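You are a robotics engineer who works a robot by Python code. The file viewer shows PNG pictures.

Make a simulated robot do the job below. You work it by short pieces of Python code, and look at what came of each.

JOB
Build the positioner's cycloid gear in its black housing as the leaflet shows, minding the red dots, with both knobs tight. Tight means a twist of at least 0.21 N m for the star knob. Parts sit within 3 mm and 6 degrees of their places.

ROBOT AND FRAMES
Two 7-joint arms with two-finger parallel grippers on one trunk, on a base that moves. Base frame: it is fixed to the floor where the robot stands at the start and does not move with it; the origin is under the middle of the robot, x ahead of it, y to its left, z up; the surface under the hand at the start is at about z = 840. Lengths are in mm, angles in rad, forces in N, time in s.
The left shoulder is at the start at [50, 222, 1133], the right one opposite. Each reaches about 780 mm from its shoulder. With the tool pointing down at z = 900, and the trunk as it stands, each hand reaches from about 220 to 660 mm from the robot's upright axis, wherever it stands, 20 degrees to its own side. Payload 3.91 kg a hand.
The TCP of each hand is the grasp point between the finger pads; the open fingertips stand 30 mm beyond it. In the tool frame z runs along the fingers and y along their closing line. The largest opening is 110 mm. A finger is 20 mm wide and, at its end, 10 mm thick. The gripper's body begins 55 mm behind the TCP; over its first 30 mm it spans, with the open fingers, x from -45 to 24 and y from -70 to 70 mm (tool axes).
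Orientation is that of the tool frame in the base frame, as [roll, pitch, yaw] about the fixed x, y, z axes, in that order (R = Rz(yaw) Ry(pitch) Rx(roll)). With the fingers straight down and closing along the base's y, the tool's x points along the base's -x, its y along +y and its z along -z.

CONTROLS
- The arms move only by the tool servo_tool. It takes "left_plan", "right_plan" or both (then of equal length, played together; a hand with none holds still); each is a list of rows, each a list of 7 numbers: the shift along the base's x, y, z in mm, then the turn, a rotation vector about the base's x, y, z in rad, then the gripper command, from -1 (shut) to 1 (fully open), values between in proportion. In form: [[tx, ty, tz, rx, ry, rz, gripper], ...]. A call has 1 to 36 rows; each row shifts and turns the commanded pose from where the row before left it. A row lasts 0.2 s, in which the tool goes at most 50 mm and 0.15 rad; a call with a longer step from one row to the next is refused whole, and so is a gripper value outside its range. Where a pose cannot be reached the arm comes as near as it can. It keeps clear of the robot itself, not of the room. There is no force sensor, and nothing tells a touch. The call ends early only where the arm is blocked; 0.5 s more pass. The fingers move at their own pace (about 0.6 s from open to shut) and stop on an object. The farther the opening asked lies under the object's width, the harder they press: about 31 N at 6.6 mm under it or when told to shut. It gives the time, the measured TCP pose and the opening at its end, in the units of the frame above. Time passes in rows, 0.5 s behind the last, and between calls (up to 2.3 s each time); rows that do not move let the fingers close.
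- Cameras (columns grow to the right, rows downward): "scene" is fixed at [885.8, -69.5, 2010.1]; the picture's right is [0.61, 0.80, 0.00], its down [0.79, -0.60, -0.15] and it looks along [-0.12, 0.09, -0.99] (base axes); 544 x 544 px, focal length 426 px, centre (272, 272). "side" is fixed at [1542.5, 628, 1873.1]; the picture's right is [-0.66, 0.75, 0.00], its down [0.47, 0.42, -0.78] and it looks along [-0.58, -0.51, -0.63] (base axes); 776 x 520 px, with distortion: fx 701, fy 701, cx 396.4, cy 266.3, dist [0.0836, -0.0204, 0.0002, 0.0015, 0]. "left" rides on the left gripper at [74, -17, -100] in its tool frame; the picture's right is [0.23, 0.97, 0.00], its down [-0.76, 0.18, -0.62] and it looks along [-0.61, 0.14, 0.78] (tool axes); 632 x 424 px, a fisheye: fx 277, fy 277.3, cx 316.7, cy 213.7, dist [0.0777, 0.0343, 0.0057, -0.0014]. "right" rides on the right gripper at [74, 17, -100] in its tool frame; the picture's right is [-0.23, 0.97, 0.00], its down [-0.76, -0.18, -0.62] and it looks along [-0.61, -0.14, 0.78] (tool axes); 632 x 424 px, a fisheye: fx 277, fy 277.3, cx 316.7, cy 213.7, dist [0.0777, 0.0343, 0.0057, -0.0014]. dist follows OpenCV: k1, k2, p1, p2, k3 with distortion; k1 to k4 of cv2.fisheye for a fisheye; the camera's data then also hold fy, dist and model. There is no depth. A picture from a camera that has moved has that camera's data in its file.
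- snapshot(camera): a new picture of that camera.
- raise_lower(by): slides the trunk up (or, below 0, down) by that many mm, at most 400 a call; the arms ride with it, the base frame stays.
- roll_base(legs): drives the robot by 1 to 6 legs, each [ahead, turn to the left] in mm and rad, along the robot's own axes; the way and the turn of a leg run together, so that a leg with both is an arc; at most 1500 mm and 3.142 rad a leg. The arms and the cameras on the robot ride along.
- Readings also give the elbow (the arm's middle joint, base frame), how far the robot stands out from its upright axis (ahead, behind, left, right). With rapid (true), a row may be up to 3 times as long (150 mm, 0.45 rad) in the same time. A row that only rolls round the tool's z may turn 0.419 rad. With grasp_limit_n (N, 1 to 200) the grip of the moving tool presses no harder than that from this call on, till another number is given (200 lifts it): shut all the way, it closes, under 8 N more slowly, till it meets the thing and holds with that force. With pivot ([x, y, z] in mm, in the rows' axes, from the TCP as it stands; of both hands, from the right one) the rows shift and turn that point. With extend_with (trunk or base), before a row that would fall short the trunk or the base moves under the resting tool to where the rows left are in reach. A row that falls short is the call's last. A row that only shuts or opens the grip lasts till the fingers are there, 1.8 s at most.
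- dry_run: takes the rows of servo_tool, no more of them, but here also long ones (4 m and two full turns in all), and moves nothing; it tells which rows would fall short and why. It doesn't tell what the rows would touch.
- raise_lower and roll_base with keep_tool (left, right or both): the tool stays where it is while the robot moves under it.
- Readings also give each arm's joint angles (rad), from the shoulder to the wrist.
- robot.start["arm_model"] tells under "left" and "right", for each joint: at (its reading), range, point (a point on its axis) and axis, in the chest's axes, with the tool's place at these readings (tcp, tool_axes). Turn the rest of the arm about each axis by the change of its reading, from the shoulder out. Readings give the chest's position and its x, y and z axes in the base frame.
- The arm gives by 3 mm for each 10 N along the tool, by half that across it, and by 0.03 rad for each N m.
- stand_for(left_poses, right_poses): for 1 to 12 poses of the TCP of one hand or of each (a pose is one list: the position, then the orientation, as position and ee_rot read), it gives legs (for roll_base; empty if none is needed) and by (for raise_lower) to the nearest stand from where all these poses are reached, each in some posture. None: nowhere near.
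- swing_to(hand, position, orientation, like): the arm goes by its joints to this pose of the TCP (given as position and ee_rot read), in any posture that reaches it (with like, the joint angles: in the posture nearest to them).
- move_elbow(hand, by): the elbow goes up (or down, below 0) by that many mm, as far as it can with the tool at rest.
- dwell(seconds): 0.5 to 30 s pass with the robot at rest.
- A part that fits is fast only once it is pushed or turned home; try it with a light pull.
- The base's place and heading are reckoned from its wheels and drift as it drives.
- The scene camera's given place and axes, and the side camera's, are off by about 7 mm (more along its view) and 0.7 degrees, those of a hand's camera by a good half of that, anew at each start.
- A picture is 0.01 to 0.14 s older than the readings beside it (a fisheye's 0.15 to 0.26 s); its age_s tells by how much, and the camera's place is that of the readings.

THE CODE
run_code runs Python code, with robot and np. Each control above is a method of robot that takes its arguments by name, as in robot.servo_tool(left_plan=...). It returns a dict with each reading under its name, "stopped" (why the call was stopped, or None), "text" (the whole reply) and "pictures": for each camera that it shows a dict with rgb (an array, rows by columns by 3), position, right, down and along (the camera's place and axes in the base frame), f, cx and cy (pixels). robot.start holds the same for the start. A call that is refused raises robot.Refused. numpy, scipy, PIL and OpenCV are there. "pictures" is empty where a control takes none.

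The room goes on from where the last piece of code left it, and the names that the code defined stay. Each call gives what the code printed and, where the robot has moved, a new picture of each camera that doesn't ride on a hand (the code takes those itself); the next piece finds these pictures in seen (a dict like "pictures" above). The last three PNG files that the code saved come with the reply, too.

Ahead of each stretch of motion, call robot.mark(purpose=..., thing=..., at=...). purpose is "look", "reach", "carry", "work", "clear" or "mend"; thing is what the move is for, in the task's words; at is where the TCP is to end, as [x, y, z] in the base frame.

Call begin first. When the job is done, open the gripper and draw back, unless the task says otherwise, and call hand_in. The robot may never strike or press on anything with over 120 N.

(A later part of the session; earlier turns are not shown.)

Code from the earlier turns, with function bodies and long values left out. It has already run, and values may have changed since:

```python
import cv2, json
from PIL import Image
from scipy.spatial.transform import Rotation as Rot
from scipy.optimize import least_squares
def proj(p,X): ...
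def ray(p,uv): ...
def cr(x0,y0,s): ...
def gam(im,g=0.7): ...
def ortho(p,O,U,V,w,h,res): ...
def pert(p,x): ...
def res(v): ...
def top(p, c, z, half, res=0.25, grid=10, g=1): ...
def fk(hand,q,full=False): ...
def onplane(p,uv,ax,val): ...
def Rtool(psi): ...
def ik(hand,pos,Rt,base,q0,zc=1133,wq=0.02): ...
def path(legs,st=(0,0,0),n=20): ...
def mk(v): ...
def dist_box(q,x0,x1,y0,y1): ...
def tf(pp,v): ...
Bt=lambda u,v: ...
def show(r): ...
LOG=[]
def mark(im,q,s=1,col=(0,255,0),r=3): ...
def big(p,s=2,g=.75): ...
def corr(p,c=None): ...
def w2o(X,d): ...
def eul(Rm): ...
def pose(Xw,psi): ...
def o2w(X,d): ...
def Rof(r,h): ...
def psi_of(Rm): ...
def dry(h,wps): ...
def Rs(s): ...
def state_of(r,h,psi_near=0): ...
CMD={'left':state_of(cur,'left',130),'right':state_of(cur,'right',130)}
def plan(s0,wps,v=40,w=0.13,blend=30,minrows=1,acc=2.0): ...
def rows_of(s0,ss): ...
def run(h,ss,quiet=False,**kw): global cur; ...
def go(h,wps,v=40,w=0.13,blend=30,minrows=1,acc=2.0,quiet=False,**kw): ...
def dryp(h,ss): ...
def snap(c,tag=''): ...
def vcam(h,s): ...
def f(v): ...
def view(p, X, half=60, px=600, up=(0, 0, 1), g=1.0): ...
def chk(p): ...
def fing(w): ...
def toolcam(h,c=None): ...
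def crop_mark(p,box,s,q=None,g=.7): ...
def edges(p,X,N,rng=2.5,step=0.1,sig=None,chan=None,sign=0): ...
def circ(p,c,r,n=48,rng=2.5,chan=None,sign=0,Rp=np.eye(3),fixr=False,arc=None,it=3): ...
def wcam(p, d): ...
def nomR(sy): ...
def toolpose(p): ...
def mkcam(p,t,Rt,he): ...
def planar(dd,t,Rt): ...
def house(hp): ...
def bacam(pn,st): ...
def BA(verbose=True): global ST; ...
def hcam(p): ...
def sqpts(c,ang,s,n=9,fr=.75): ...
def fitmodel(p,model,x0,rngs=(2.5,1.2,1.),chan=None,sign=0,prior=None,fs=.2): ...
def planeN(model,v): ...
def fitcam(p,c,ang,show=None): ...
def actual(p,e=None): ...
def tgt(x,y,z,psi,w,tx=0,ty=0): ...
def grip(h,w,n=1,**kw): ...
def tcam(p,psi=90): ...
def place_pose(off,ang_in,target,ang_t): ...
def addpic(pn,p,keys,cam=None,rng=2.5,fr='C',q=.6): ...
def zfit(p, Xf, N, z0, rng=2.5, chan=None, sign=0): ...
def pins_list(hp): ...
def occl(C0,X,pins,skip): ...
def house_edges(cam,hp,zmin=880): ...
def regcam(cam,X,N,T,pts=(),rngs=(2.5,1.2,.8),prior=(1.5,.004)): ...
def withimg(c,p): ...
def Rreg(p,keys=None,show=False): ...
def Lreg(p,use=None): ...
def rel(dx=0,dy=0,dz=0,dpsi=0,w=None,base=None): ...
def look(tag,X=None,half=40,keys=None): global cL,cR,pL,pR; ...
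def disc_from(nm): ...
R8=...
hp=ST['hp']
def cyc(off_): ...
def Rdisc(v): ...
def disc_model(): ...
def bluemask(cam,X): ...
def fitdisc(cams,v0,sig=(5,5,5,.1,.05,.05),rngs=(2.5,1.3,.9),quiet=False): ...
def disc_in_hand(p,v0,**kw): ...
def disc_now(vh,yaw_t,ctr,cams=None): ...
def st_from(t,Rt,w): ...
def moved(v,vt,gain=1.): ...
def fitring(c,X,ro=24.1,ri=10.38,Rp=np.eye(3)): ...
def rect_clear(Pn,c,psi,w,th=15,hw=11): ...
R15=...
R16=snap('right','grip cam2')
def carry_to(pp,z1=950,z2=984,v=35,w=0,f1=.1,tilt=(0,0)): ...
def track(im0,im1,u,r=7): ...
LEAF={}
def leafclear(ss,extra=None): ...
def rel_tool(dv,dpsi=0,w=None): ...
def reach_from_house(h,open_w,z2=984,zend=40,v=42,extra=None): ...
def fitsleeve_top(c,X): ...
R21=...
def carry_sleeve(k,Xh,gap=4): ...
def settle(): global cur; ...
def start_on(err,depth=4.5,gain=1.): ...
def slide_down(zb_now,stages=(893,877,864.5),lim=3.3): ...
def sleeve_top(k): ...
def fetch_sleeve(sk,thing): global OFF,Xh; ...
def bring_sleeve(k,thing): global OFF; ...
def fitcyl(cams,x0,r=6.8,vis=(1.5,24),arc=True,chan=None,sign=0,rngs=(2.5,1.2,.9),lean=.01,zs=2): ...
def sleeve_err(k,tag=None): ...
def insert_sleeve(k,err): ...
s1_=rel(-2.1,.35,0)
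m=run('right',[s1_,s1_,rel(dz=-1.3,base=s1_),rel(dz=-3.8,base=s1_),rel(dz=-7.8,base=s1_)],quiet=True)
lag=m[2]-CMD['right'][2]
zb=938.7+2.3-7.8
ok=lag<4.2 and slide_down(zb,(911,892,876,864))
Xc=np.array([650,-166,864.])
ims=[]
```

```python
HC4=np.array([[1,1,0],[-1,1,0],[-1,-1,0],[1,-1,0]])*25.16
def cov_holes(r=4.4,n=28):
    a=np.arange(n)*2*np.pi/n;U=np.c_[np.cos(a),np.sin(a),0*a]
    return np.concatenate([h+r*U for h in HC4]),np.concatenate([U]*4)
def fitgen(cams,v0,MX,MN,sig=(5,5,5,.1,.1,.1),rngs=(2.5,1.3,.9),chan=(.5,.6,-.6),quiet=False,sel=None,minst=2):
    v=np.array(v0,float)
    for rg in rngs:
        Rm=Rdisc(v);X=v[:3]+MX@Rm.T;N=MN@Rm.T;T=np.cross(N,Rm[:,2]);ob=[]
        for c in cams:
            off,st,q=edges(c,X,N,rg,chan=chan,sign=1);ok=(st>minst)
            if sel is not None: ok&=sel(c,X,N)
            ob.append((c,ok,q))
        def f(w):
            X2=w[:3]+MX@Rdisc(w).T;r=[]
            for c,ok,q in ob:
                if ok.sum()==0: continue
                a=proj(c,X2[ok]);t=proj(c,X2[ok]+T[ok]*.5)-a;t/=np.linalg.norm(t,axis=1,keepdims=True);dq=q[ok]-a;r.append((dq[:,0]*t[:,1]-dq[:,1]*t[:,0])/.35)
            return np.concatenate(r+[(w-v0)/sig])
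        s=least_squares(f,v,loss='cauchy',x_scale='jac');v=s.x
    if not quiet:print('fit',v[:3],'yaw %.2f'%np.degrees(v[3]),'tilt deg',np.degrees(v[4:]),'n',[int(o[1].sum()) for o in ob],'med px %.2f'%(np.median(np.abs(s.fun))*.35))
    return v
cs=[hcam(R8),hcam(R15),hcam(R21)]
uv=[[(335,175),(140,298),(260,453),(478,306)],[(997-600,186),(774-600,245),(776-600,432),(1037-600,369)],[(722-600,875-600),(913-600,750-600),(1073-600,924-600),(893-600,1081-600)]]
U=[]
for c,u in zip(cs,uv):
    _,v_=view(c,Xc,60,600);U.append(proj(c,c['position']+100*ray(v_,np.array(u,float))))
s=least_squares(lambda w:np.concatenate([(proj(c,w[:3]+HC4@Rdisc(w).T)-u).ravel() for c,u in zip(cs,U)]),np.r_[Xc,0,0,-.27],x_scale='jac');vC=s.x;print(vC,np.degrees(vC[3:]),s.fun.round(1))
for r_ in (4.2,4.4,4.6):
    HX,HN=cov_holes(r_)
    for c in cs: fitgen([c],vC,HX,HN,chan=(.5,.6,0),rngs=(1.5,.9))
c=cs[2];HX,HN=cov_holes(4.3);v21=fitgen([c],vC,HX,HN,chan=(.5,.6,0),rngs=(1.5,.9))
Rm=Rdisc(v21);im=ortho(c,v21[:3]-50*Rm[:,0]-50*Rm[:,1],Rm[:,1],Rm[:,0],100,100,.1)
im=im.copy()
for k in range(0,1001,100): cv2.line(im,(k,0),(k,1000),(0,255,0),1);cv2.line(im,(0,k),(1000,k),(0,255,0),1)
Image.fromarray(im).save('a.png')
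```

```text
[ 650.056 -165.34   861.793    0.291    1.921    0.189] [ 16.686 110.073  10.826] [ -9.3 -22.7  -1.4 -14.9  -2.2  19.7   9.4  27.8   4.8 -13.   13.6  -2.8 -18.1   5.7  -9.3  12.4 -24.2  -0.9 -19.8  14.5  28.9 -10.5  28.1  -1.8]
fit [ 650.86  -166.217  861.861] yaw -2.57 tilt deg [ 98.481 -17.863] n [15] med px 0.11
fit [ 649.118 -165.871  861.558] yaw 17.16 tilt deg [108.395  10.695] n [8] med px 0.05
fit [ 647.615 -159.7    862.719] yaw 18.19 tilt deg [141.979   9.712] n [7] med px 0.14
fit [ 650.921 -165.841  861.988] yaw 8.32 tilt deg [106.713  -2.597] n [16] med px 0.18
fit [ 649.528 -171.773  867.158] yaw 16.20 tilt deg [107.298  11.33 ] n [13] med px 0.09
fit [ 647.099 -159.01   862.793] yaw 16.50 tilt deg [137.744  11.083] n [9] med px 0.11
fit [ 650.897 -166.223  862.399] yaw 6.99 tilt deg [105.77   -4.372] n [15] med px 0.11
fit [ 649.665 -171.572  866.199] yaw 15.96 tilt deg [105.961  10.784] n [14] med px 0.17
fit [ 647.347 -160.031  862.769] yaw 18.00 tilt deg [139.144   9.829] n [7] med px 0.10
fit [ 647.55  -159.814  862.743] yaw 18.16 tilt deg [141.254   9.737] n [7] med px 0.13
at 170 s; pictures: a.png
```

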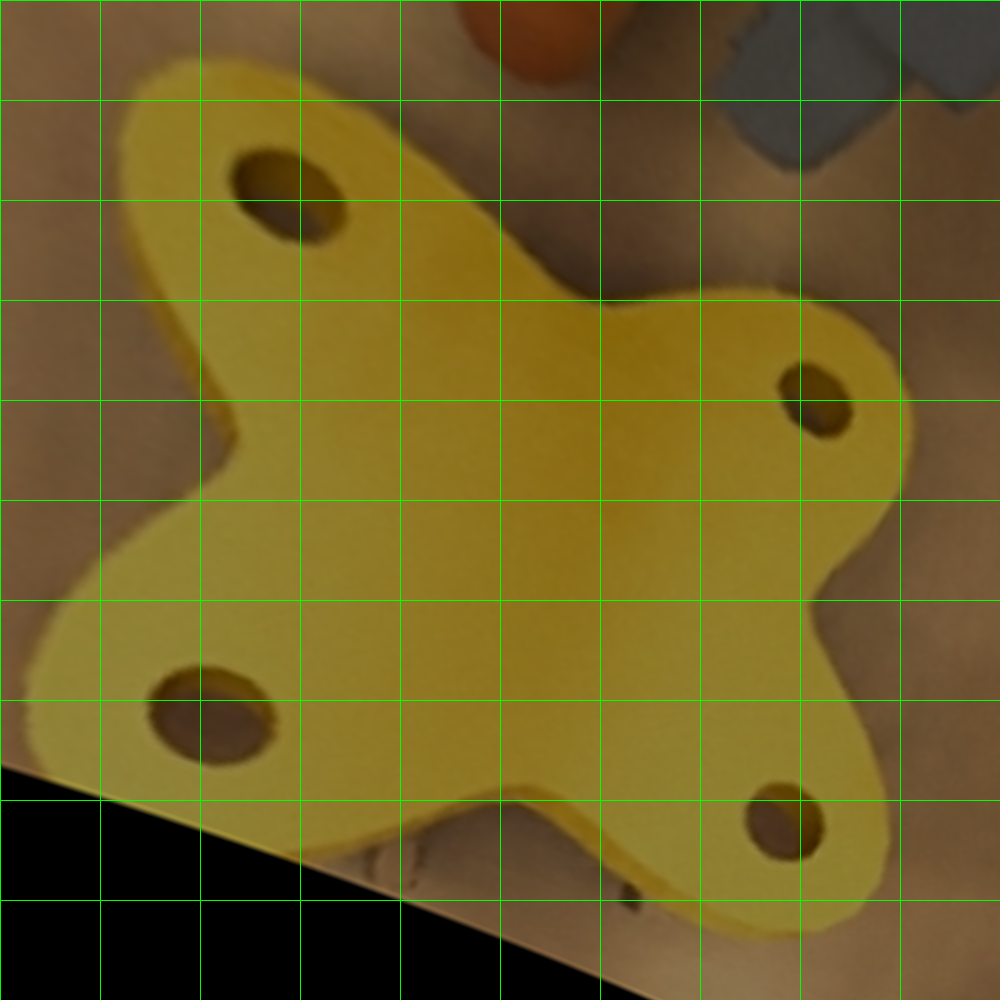

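```python
v0_=np.r_[Xc,-.035,0,-.27]
U2=[]
for c,u in zip(cs,U):
    pr=proj(c,v0_[:3]+HC4@Rdisc(v0_).T);U2.append(u[[np.linalg.norm(u-a,axis=1).argmin() for a in pr]])
s=least_squares(lambda w:np.concatenate([(proj(c,w[:3]+HC4@Rdisc(w).T)-u).ravel() for c,u in zip(cs,U2)]),v0_,x_scale='jac');vC=s.x;print(vC,np.degrees(vC[3:]),s.fun.round(1))
for r_ in (4.1,4.3,4.5):
    HX,HN=cov_holes(r_)
    for c in cs: fitgen([c],vC,HX,HN,chan=(.5,.6,0),rngs=(2.,1.2,.9))
c=cs[2];HX,HN=cov_holes(4.3);v21=fitgen([c],vC,HX,HN,chan=(.5,.6,0),rngs=(2,1.2,.9))
Rm=Rdisc(v21);im=ortho(c,v21[:3]-50*Rm[:,0]-50*Rm[:,1],Rm[:,1],Rm[:,0],100,100,.1)
im=im.copy()
for k in range(0,1001,100): cv2.line(im,(k,0),(k,1000),(0,255,0),1);cv2.line(im,(0,k),(1000,k),(0,255,0),1)
Image.fromarray(im).save('a.png')
```

```text
[ 649.492 -165.657  863.315   -0.013   -0.014   -0.257] [ -0.766  -0.787 -14.741] [ 0.6  1.3  0.9  1.3  0.2  0.9  0.6  1.4 -0.5 -0.7 -0.6 -0.2 -1.  -0.5 -0.9 -1.1  1.4  0.3  1.1 -0.4  0.1 -0.2 -0.3  0.2]
fit [ 650.108 -166.458  863.274] yaw -1.03 tilt deg [ -0.912 -15.181] n [112] med px 0.12
fit [ 648.832 -165.056  862.379] yaw -0.96 tilt deg [ -0.505 -15.569] n [112] med px 0.11
fit [ 649.805 -164.84   866.207] yaw -0.57 tilt deg [ -0.427 -15.82 ] n [112] med px 0.39
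fit [ 650.306 -166.133  862.895] yaw -1.03 tilt deg [ -0.854 -15.151] n [112] med px 0.07
fit [ 648.85  -164.813  862.098] yaw -0.96 tilt deg [ -0.535 -15.589] n [112] med px 0.07
fit [ 649.652 -165.001  865.357] yaw -0.59 tilt deg [ -0.488 -15.601] n [112] med px 0.12
fit [ 650.65  -165.646  862.36 ] yaw -1.02 tilt deg [ -0.817 -15.087] n [112] med px 0.21
fit [ 648.927 -164.249  861.478] yaw -0.92 tilt deg [ -0.477 -15.538] n [112] med px 0.20
fit [ 649.584 -165.07   864.928] yaw -0.61 tilt deg [ -0.494 -15.543] n [112] med px 0.20
fit [ 649.652 -165.001  865.357] yaw -0.59 tilt deg [ -0.488 -15.601] n [112] med px 0.12
at 170 s; pictures: a.png
```

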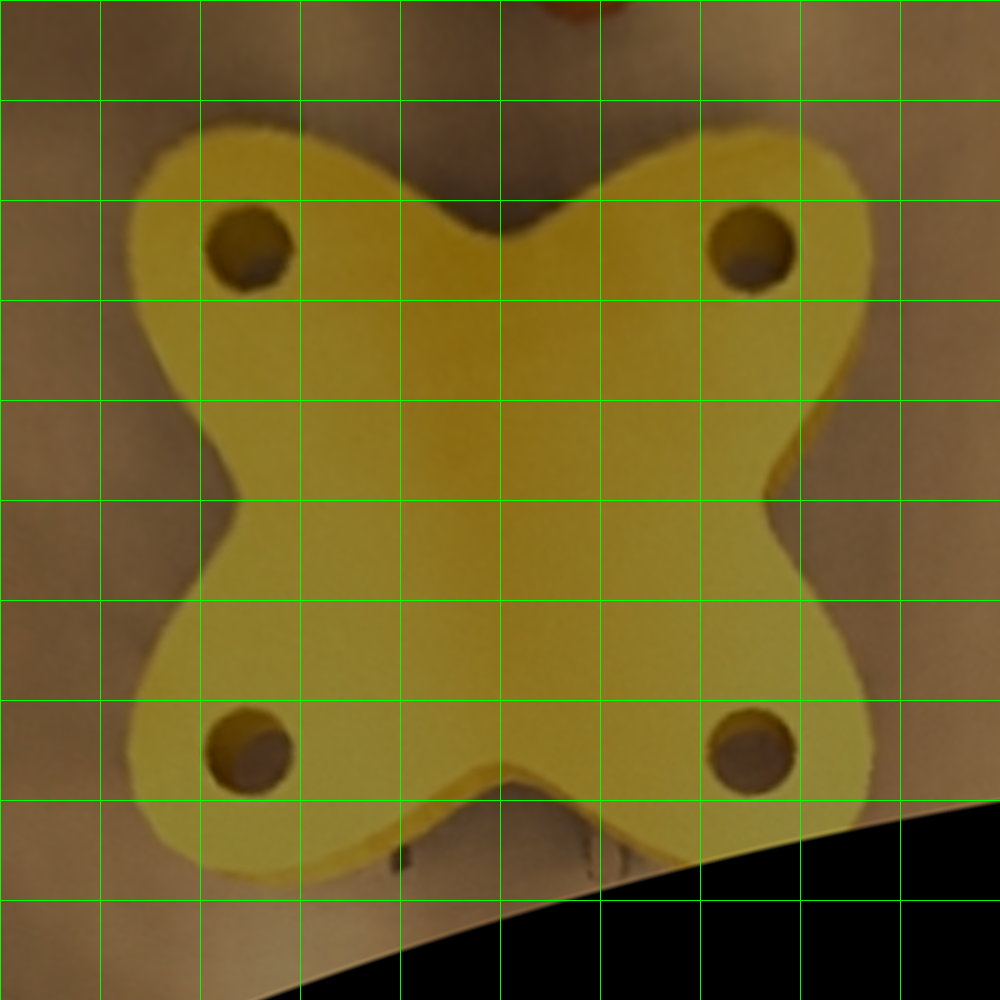

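```python
ims=[]
for i in (22,24,59,61,46,85):
    p=LOG[i];im,v_=view(hcam(p),[655,-166,855],60,530,g=.6);ims.append(im)
Image.fromarray(np.vstack([np.hstack(ims[:3]),np.hstack(ims[3:])])).save('a.png')
ims=[]
for i in (0,2,5,37,74,9):
    p=LOG[i];im,v_=view(hcam(p),[655,-166,855],60,530,g=.6);ims.append(im)
Image.fromarray(np.vstack([np.hstack(ims[:3]),np.hstack(ims[3:])])).save('b.png')
```

```text
at 170 s; pictures: a.png, b.png
```

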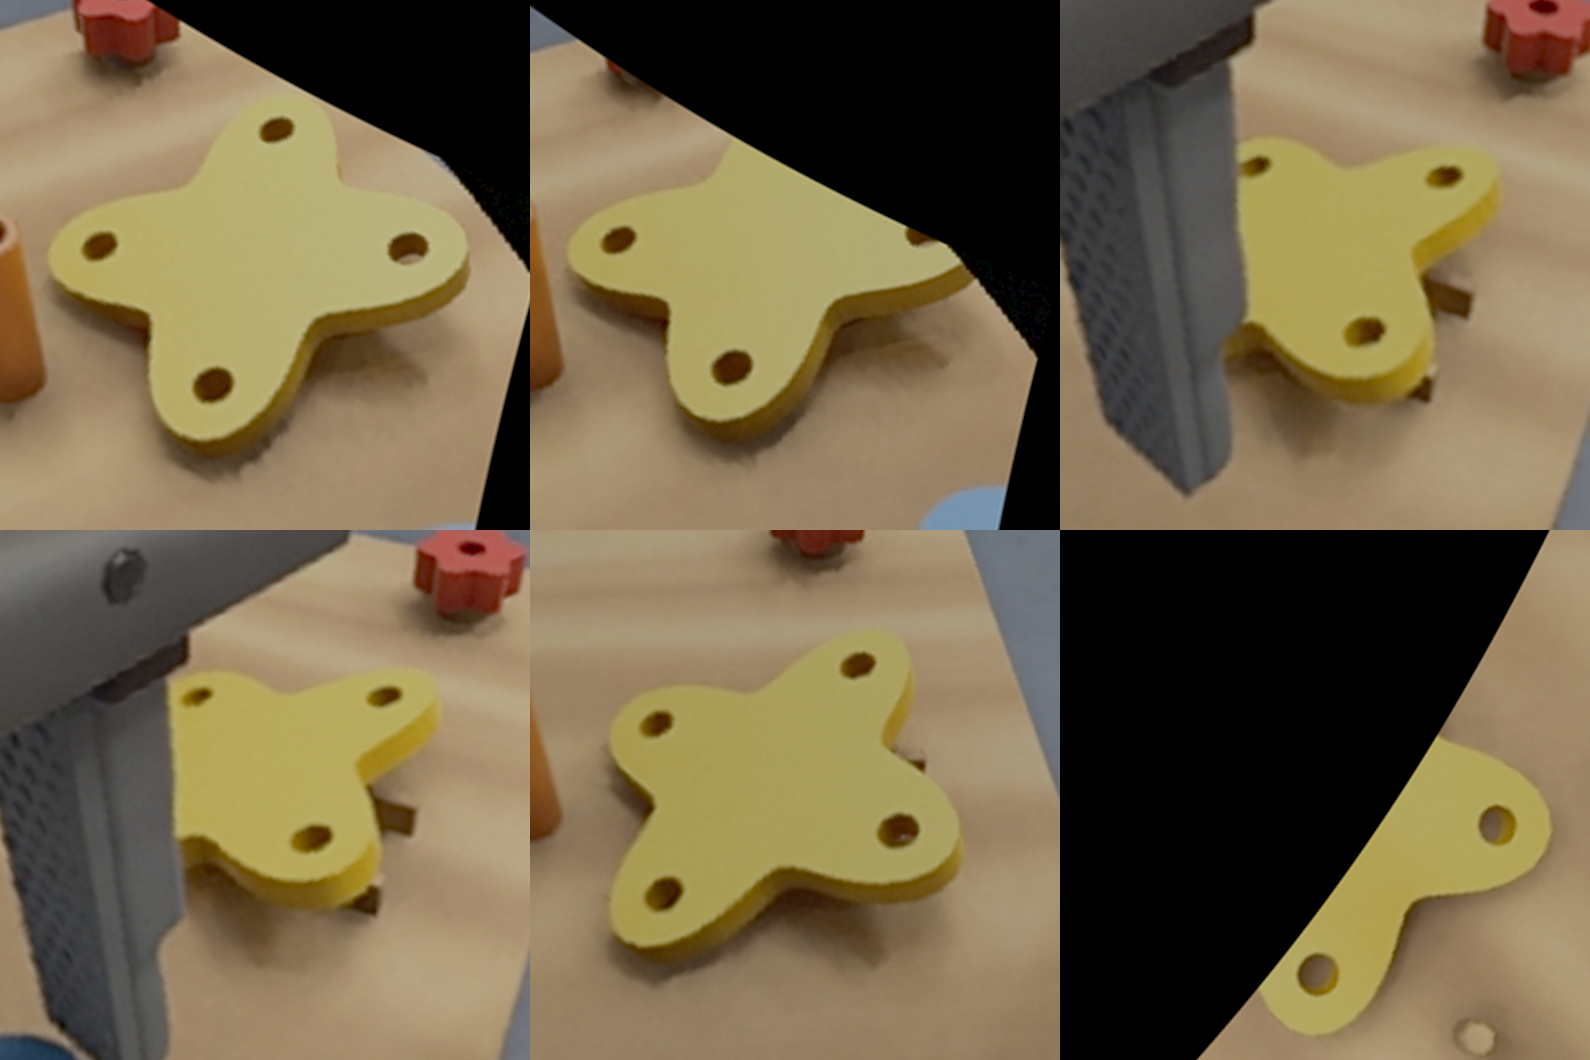

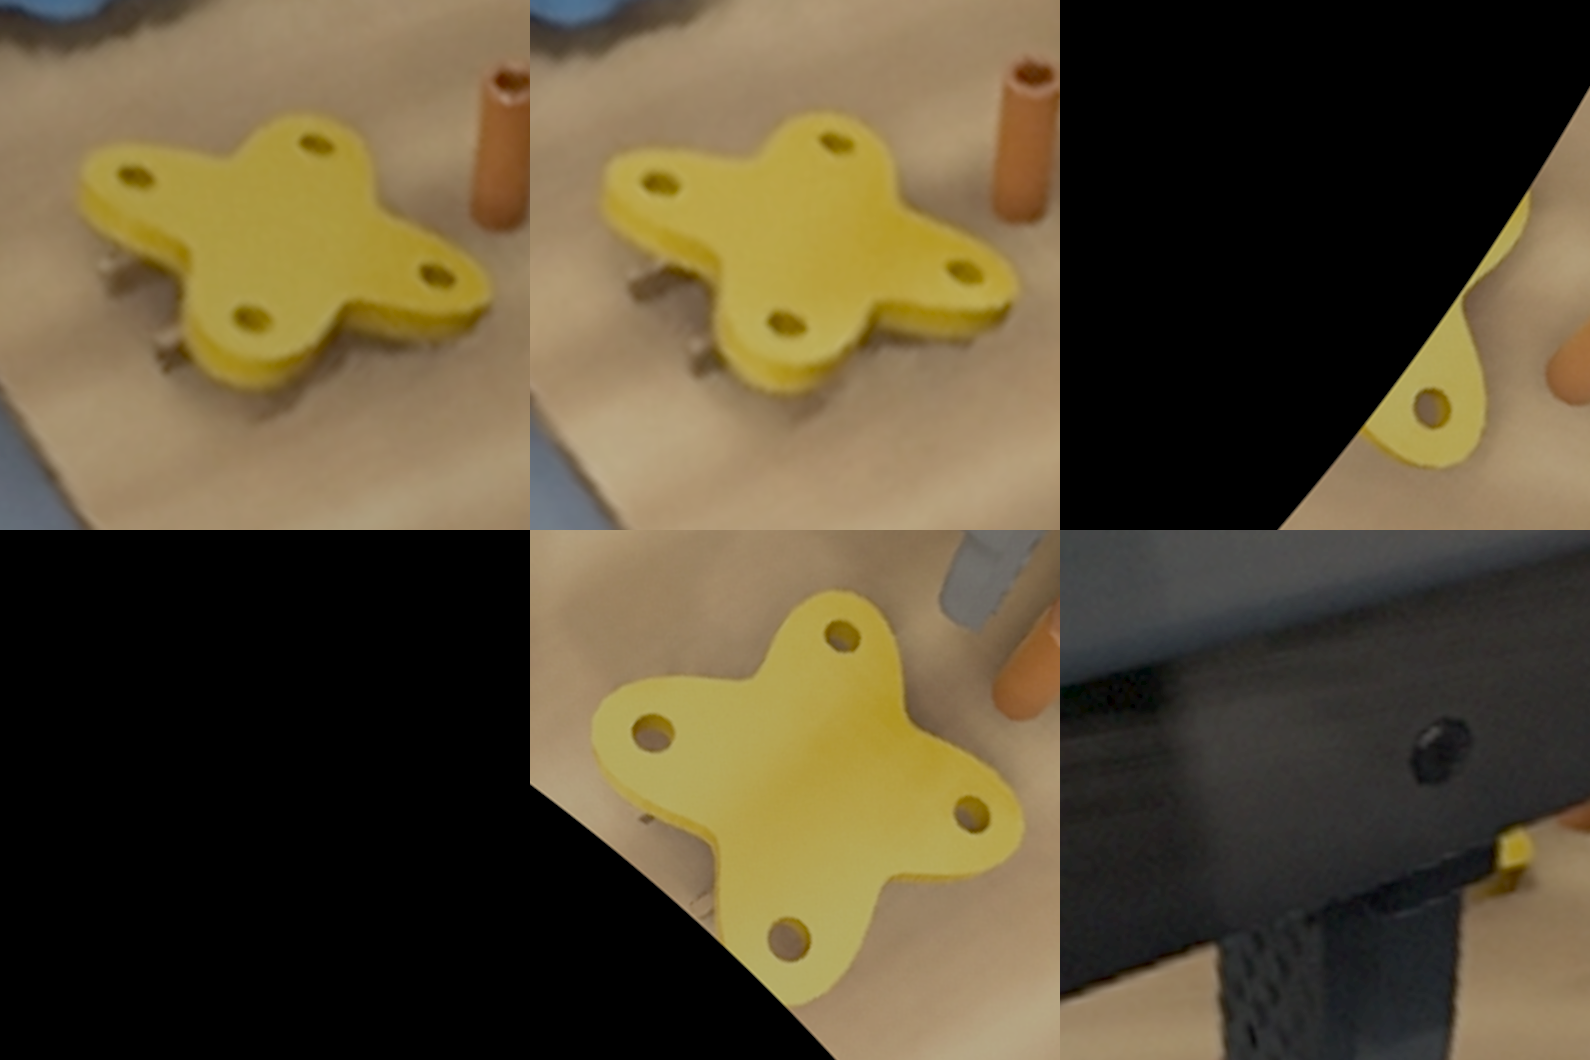

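```python
print(LEAF)
p=seen['side'];im=p['rgb'][200:460,110:370];Image.fromarray(cv2.resize(im,None,fx=5,fy=5,interpolation=cv2.INTER_CUBIC)).save('a.png')
ims=[]
for i in (0,1,2,3,4,102):
    ims.append(LOG[i]['rgb'])
Image.fromarray(np.vstack([np.hstack(ims[:3]),np.hstack(ims[3:])])).save('b.png')
```

```text
{'leafTR': array([ 773.8  , -271.092, 1100.992]), 'leafTL': array([1194.025, -276.207, 1102.684]), 'leafBR': array([ 775.747, -118.583,  846.056]), 'leafBL': array([1197.047, -124.069,  842.216])}
at 170 s; pictures: a.png, b.png
```

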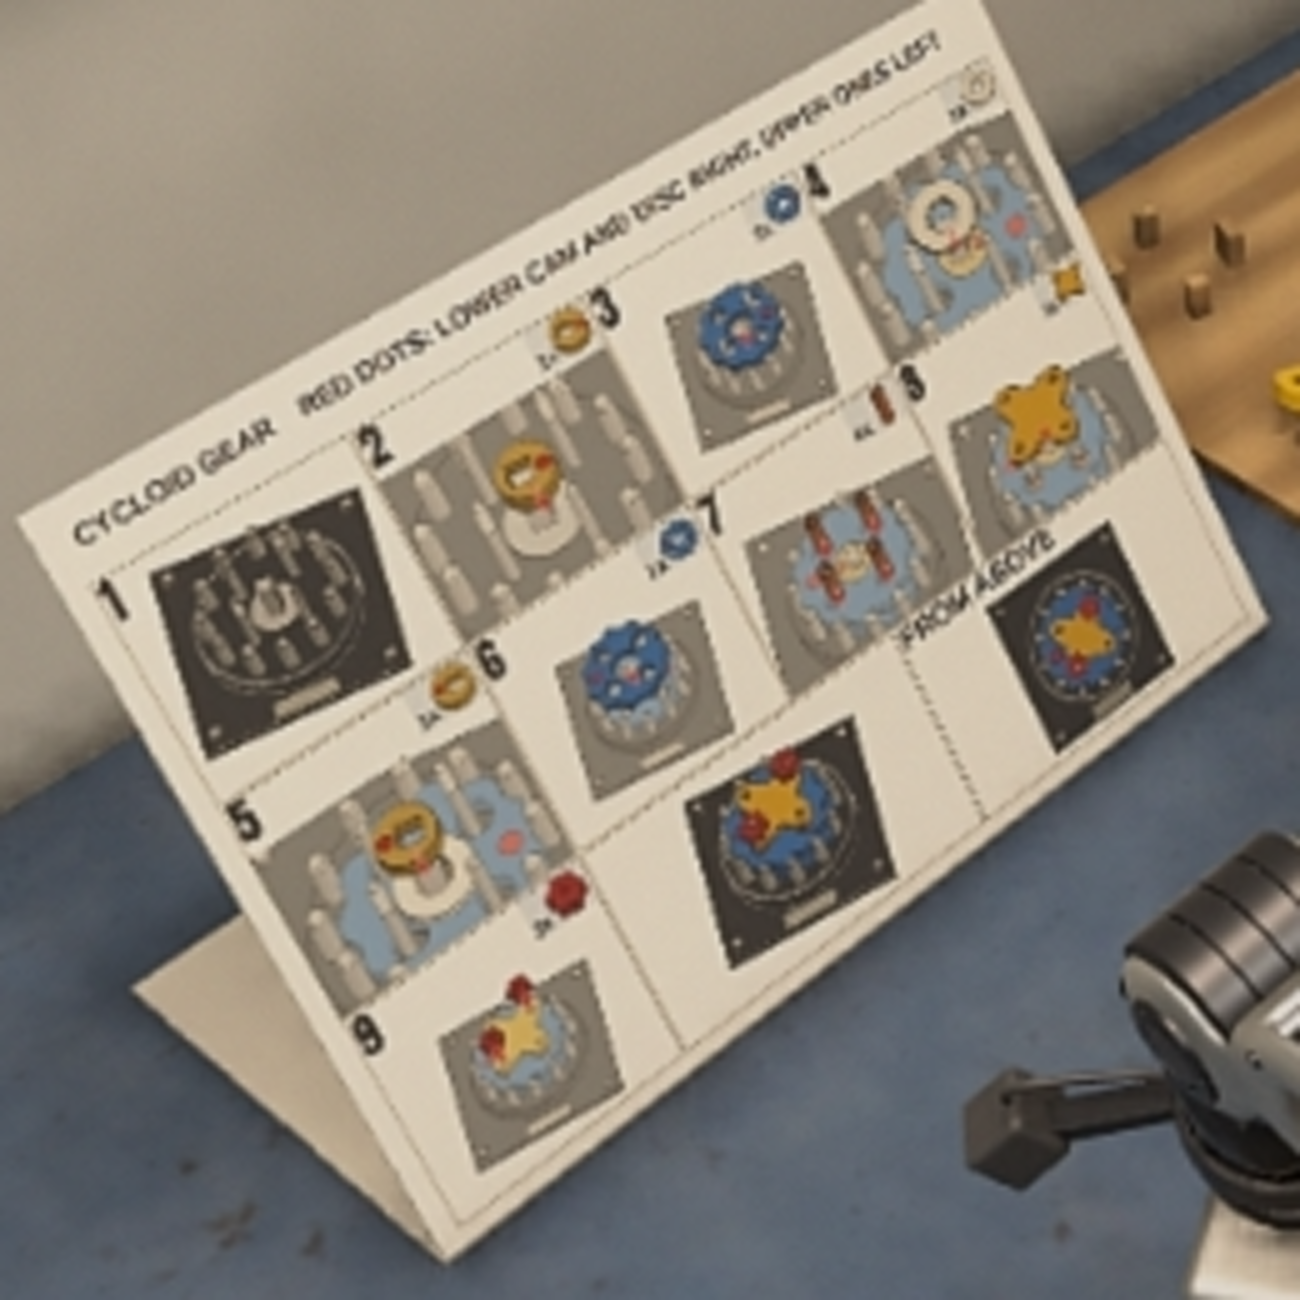

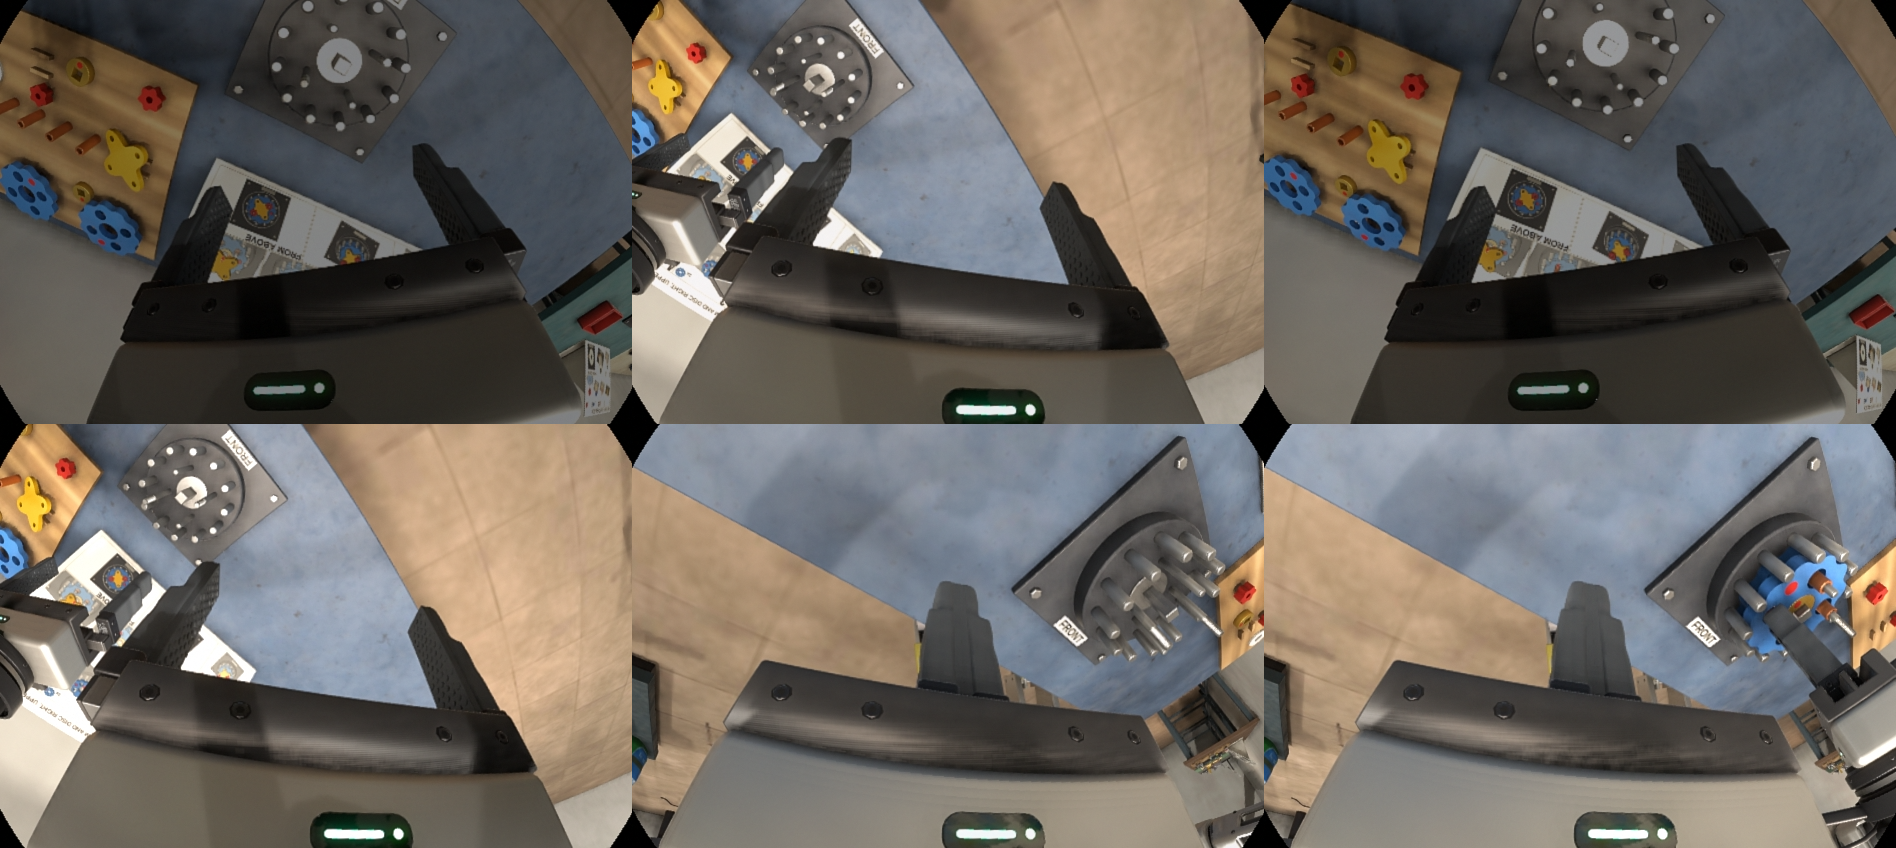

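```python
OFF=np.array([-3.,0,1.0,-.25,0,0])
vC=np.r_[649.6,-165.3,864.0,np.radians(-.8),-.009,-.271];nC=Rdisc(vC)[:,2]
T_=vC[:3]+nC*23.3
h=tgt(*T_,-.8,84,vC[4],vC[5])
a=CMD['right'].copy();o1=rel(dz=1.5,w=19.5)
w1=o1.copy();w1[2]=986
wm=w1+(h-w1)*.5;wm[2]=984;wm[3]=w1[3]+(h[3]-w1[3])*.35;wm[:2]+=[-25,20];wm[6]=60
w2=h.copy();w2[:3]+=nC*40
ss=plan(o1,[w1,wm,w2,h],blend=[10,70,22],v=40,w=.14)
k=np.where(np.linalg.norm(ss[:,:2]-w2[:2],axis=1)<35)[0][0]
ss=np.r_[[o1,o1],ss[:k],plan(ss[k-1],[w2,h],blend=22,v=20,acc=1.0)]
t=dryp('right',ss);print(len(ss),t,leafclear(ss));print(ss.round(2))
```

```text
20 every row is in reach 43.67269198673245
[[ 888.76   97.38  932.98   88.45    0.      0.     19.5 ]
 [ 888.76   97.38  932.98   88.45    0.      0.     19.5 ]
 [ 888.76   97.38  942.71   88.45    0.      0.     19.5 ]
 [ 888.76   97.38  971.89   88.45    0.      0.     19.5 ]
 [ 865.98   80.05  985.69   83.59   -0.     -0.02   25.81]
 [ 835.02   56.49  985.26   77.     -0.     -0.05   34.39]
 [ 804.05   32.93  984.84   70.4    -0.     -0.08   42.97]
 [ 773.92    8.66  983.3    63.3    -0.     -0.11   51.21]
 [ 748.64  -15.08  979.16   55.64   -0.     -0.13   57.84]
 [ 728.26  -37.24  973.28   47.95   -0.01   -0.16   62.95]
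 [ 711.3   -58.28  966.19   40.23   -0.01   -0.18   66.99]
 [ 696.72  -78.55  958.27   32.49   -0.01   -0.19   70.29]
 [ 682.43  -98.72  950.25   24.76   -0.01   -0.21   73.5 ]
 [ 668.14 -118.89  942.22   17.03   -0.01   -0.23   76.71]
 [ 663.07 -126.05  939.38   14.28   -0.01   -0.24   77.85]
 [ 652.93 -140.36  933.68    8.8    -0.01   -0.25   80.12]
 [ 643.25 -154.47  926.96    3.39   -0.01   -0.26   82.36]
 [ 639.78 -163.82  912.19   -0.15   -0.01   -0.27   83.84]
 [ 643.89 -165.01  894.33   -0.55   -0.01   -0.27   84.  ]
 [ 646.36 -165.09  885.45   -0.55   -0.01   -0.27   84.  ]]
at 170 s; pictures: scene, side
```

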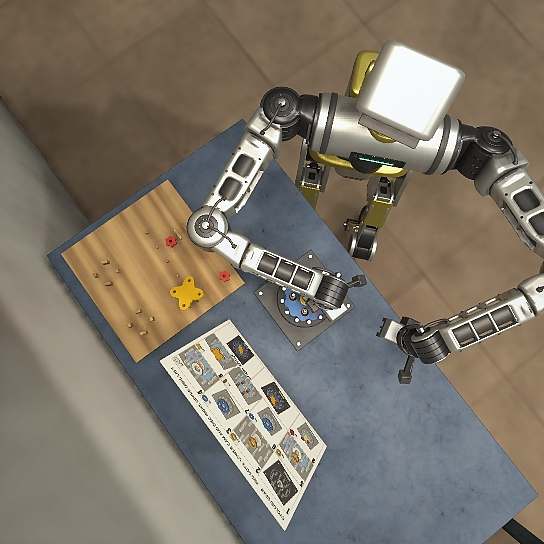

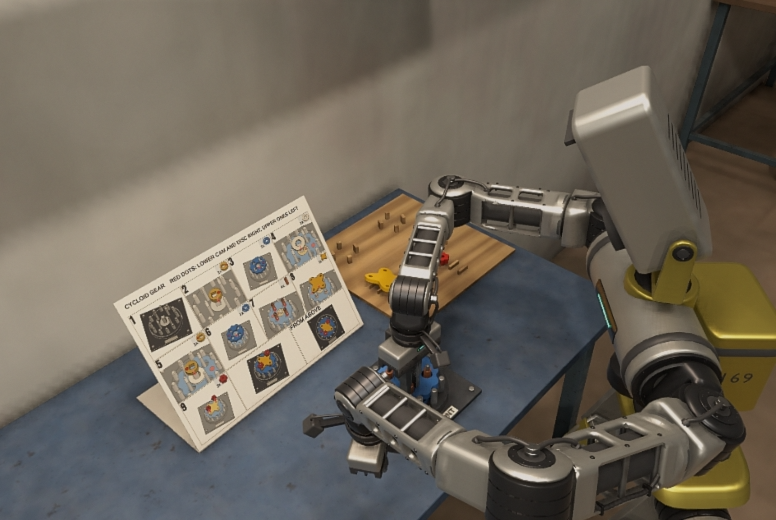

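```python
r3=ss[3].copy();r3[2]=968;r4=ss[3].copy();r4[:3]=[886.5,95.6,985]
ss2=np.r_[ss[:3],[r3,r4],ss[4:]]
robot.mark(purpose='reach',thing='yellow cover',at=[float(x) for x in T_])
run('right',ss2);settle()
R23=snap('right','at cover');c=hcam(R23);HX,HN=cov_holes(4.37)
v23=fitgen([c],vC,HX,HN,chan=(.5,.6,0),rngs=(3,1.5,.9))
im=big(R23).copy();mark(im,proj(c,v23[:3]+HX@Rdisc(v23).T),2,r=1);Image.fromarray(im).save('a.png')
a23=actual(R23);print(a23)
def in_tool(v,ts):
    Rt=Rs(ts);return Rt.T@(v[:3]-ts[:3]),np.degrees(Rot.from_matrix(Rtool(0).T.T@Rt.T@Rdisc(v)).as_rotvec())
print(in_tool(v23,a23))
```

```text
t 174.6 cmd [ 646.363 -165.093  885.449   -0.55    -0.009   -0.271   84.   ] 
   meas-cmd [-1.863 -1.007  0.351 -0.45  -0.006 -0.001] width 83.6 q [1.29, 1.304, -1.443, 1.616, -1.51, 1.194, -0.581] chest [657.7, 439.4, 1136.1]
fit [ 649.918 -163.489  865.247] yaw -0.72 tilt deg [ -0.396 -15.484] n [112] med px 0.10
[ 643.652 -165.018  886.901   -0.998   -0.015   -0.273]
(array([ 0.173, -1.865, 22.516]), array([0.454, 0.147, 0.218]))
at 175 s; pictures: scene, side, a.png
```

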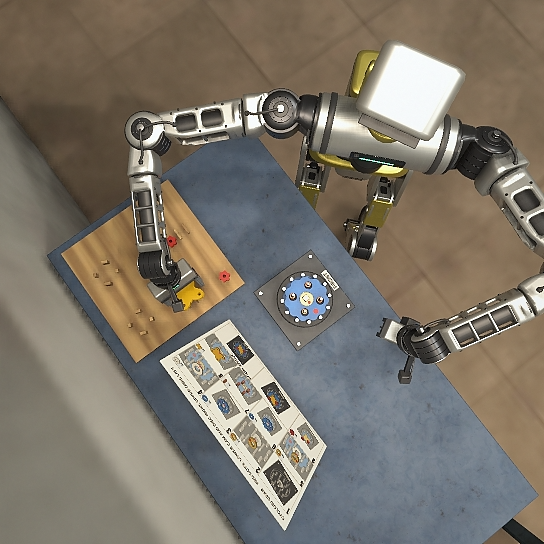

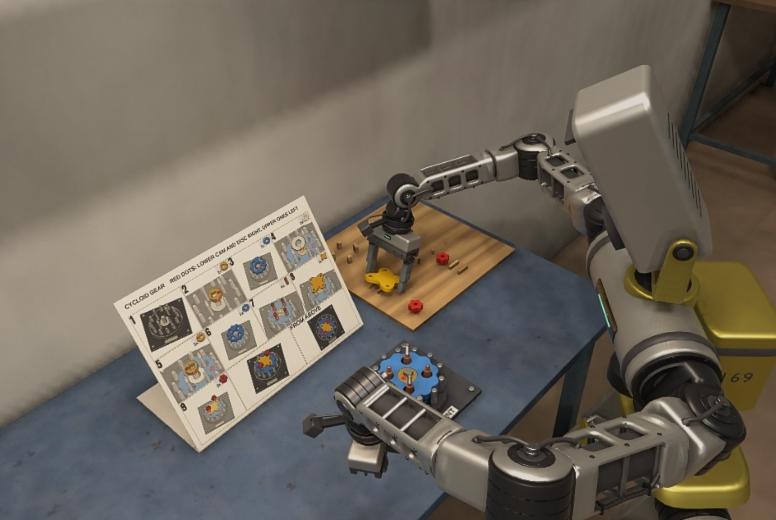

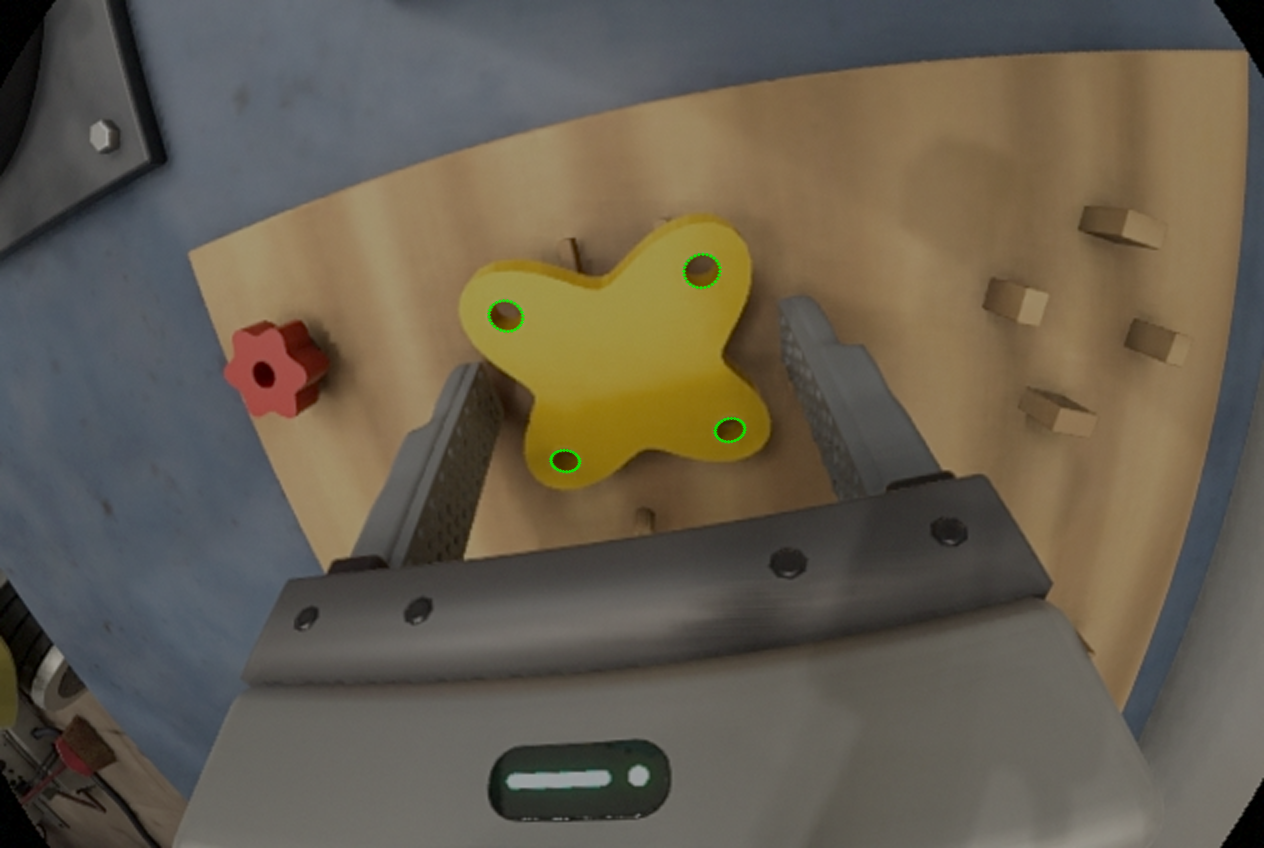

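```python
g=rel(0,1.3,0,w=72);e=rel(w=0,base=g)
m=run('right',[g,e]);settle()
R24=snap('right','grip cover');c=hcam(R24)
v24=fitgen([c],v23,HX,HN,chan=(.5,.6,0),rngs=(3,1.5,.9))
im=big(R24).copy();mark(im,proj(c,v24[:3]+HX@Rdisc(v24).T),2,r=1);Image.fromarray(im).save('a.png')
a24=actual(R24);print(a24,in_tool(v24,a24))
```

```text
t 176.0 cmd [ 646.363 -163.793  885.449   -0.55    -0.009   -0.271    0.   ] 
   meas-cmd [-2.763 -1.207  1.151 -0.458 -0.007 -0.003] width 62.3 q [1.288, 1.312, -1.443, 1.625, -1.51, 1.19, -0.579] chest [657.5, 439.7, 1136.1]
fit [ 648.471 -164.389  864.524] yaw -1.14 tilt deg [ -0.361 -14.682] n [112] med px 0.10
[ 643.269 -164.466  887.019   -0.993   -0.016   -0.274] (array([-1.093, -0.42 , 23.059]), array([ 0.52 ,  1.043, -0.211]))
at 177 s; pictures: scene, side, a.png
```

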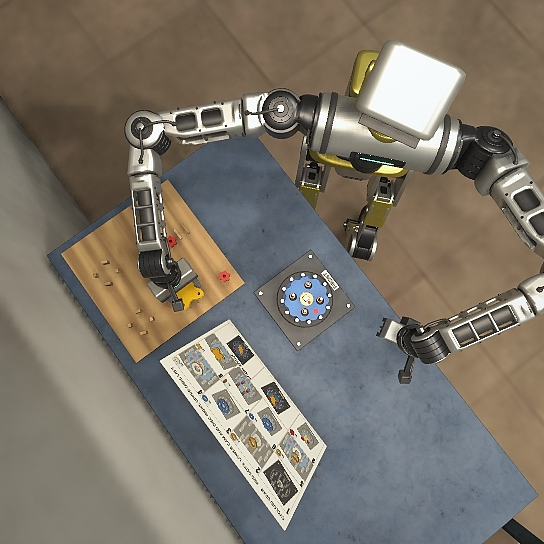

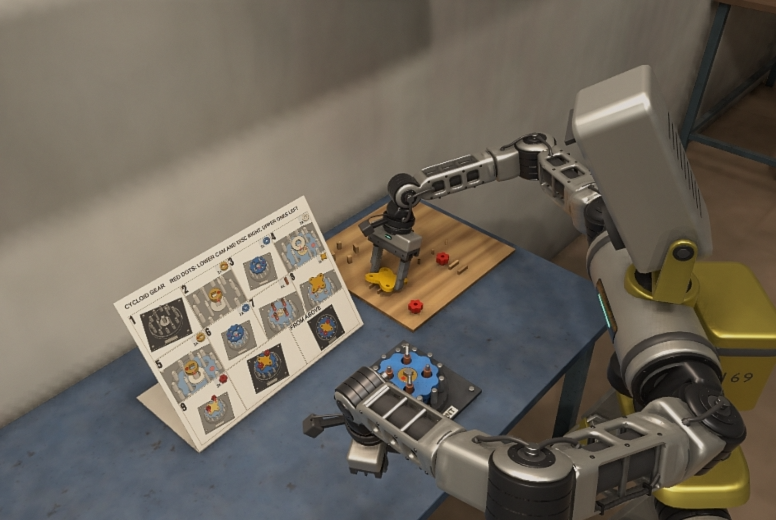

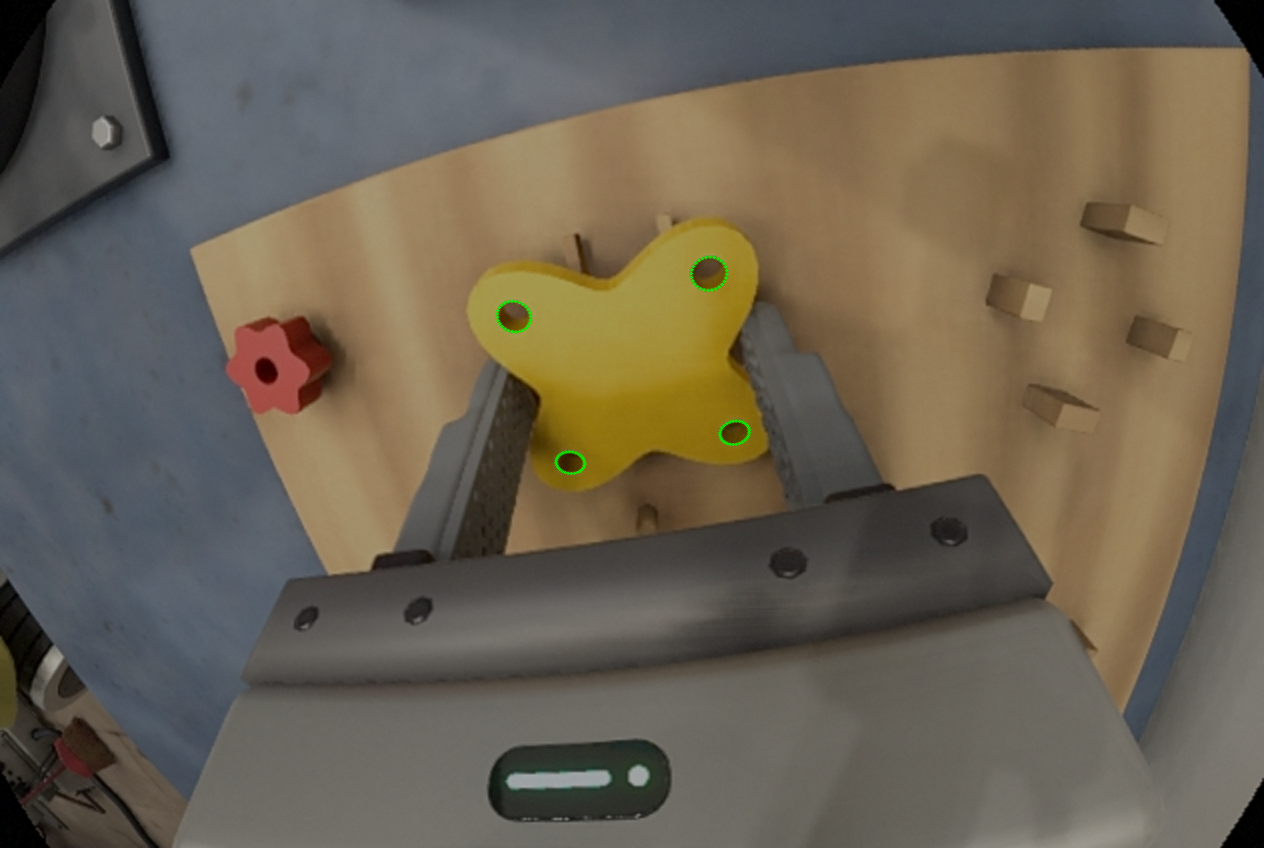

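```python
def tool_for(v,ts,vt):
    dR=Rdisc(vt)@Rdisc(v).T;t2=vt[:3]+dR@(ts[:3]-v[:3]);return st_from(t2,dR@Rs(ts),0)
vT=np.r_[hp[0],hp[1],938.7+8+4,hp[2]+np.pi/2,0,0] if abs(hp[2])<1 else None
print(hp,vT)
pp=tool_for(v24,a24,vT);print(pp)
OFF=np.array([-2.2,.5,.6,-.35,.001,-.003])
h=tgt(*pp[:4],0,*pp[4:6]);a=CMD['right'].copy()
w0=a.copy();w0[:3]+=nC*50
w15=a+(h-a)*.55;w15[2]=990;w15[3]=a[3]+(h[3]-a[3])*.68;w15[:2]+=[-25,20];w15[4:6]=a[4:6]*.25
w2=h.copy();w2[2]=990
ss=plan(a,[w0,w15,w2,h],blend=[25,70,14],v=33,w=.135,acc=3)
k=np.where(np.linalg.norm(ss[:,:2]-h[:2],axis=1)<30)[0][0]
ss=np.r_[ss[:k],plan(ss[k-1],[w2,h],blend=14,v=20,acc=1.0)]
t=dryp('right',ss);print(len(ss),t,leafclear(ss));print(ss.round(2))
assert 'every row' in t and leafclear(ss)>25
robot.mark(purpose='carry',thing='yellow cover onto the four pins',at=[float(pp[0]),float(pp[1]),939.])
m=run('right',ss);settle()
im1,v1,im2,v2=look('cover hover',[hp[0],hp[1],930],55)
```

```text
[861.618  72.973  -0.032  62.01  901.022  35.586 938.748 919.037 868.187] [861.618  72.973 950.7     1.538   0.      0.   ]
[861.847  73.639 973.778  88.357   0.018  -0.01    0.   ]
18 every row is in reach 45.172260441266246
[[ 644.92 -163.74  890.66   -0.55   -0.01   -0.27    0.  ]
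 [ 640.57 -163.6   906.28   -0.55   -0.01   -0.27    0.  ]
 [ 638.78 -157.09  931.47    2.     -0.01   -0.26    0.  ]
 [ 650.82 -138.61  942.93    9.47   -0.01   -0.24    0.  ]
 [ 664.12 -120.17  949.86   16.94   -0.01   -0.21    0.  ]
 [ 677.42 -101.74  956.8    24.4    -0.01   -0.19    0.  ]
 [ 690.72  -83.3   963.74   31.87   -0.01   -0.16    0.  ]
 [ 704.11  -64.84  970.64   39.34   -0.     -0.14    0.  ]
 [ 718.81  -46.08  977.07   46.81   -0.     -0.11    0.  ]
 [ 736.07  -26.72  982.58   54.3    -0.     -0.09    0.  ]
 [ 756.65   -6.59  986.89   61.8     0.     -0.07    0.  ]
 [ 781.08   14.01  989.48   69.1     0.     -0.05    0.  ]
 [ 807.26   33.13  990.     75.52    0.01   -0.03    0.  ]
 [ 833.78   51.82  990.     81.68    0.01   -0.02    0.  ]
 [ 840.41   56.49  990.     83.22    0.01   -0.02    0.  ]
 [ 853.67   65.83  989.94   86.3     0.02   -0.01    0.  ]
 [ 863.61   72.83  981.24   88.6     0.02   -0.01    0.  ]
 [ 864.05   73.14  973.18   88.71    0.02   -0.01    0.  ]]
t 180.6 cmd [864.047  73.139 973.178  88.707   0.017  -0.007   0.   ] 
   meas-cmd [-1.247 -0.439 -0.578 -0.306  0.002 -0.004] width 62.3 q [1.578, 0.52, -1.48, 1.817, -1.529, 1.642, -1.117] chest [656.2, 439.0, 1134.1]
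Rreg [ 0.359  0.095 -0.343] [ 0.012 -0.096 -0.027] ['r0', 'r1', 'r2', 'r3', 'r4', 'r5', 'r6', 'bolt1'] med px 0.06
Lreg [ 0.748  0.785 -1.721] [-0.112  0.097  0.147] [0, 1, 2, 8, 9, 10, 11, 12, 13, 14] shift [0.718 1.043] med px 0.04
tool [862.936  72.69  973.389  88.306   0.019  -0.012] off [-1.111 -0.449  0.211 -0.401  0.002 -0.006]
at 181 s; pictures: scene, side, b.png
```

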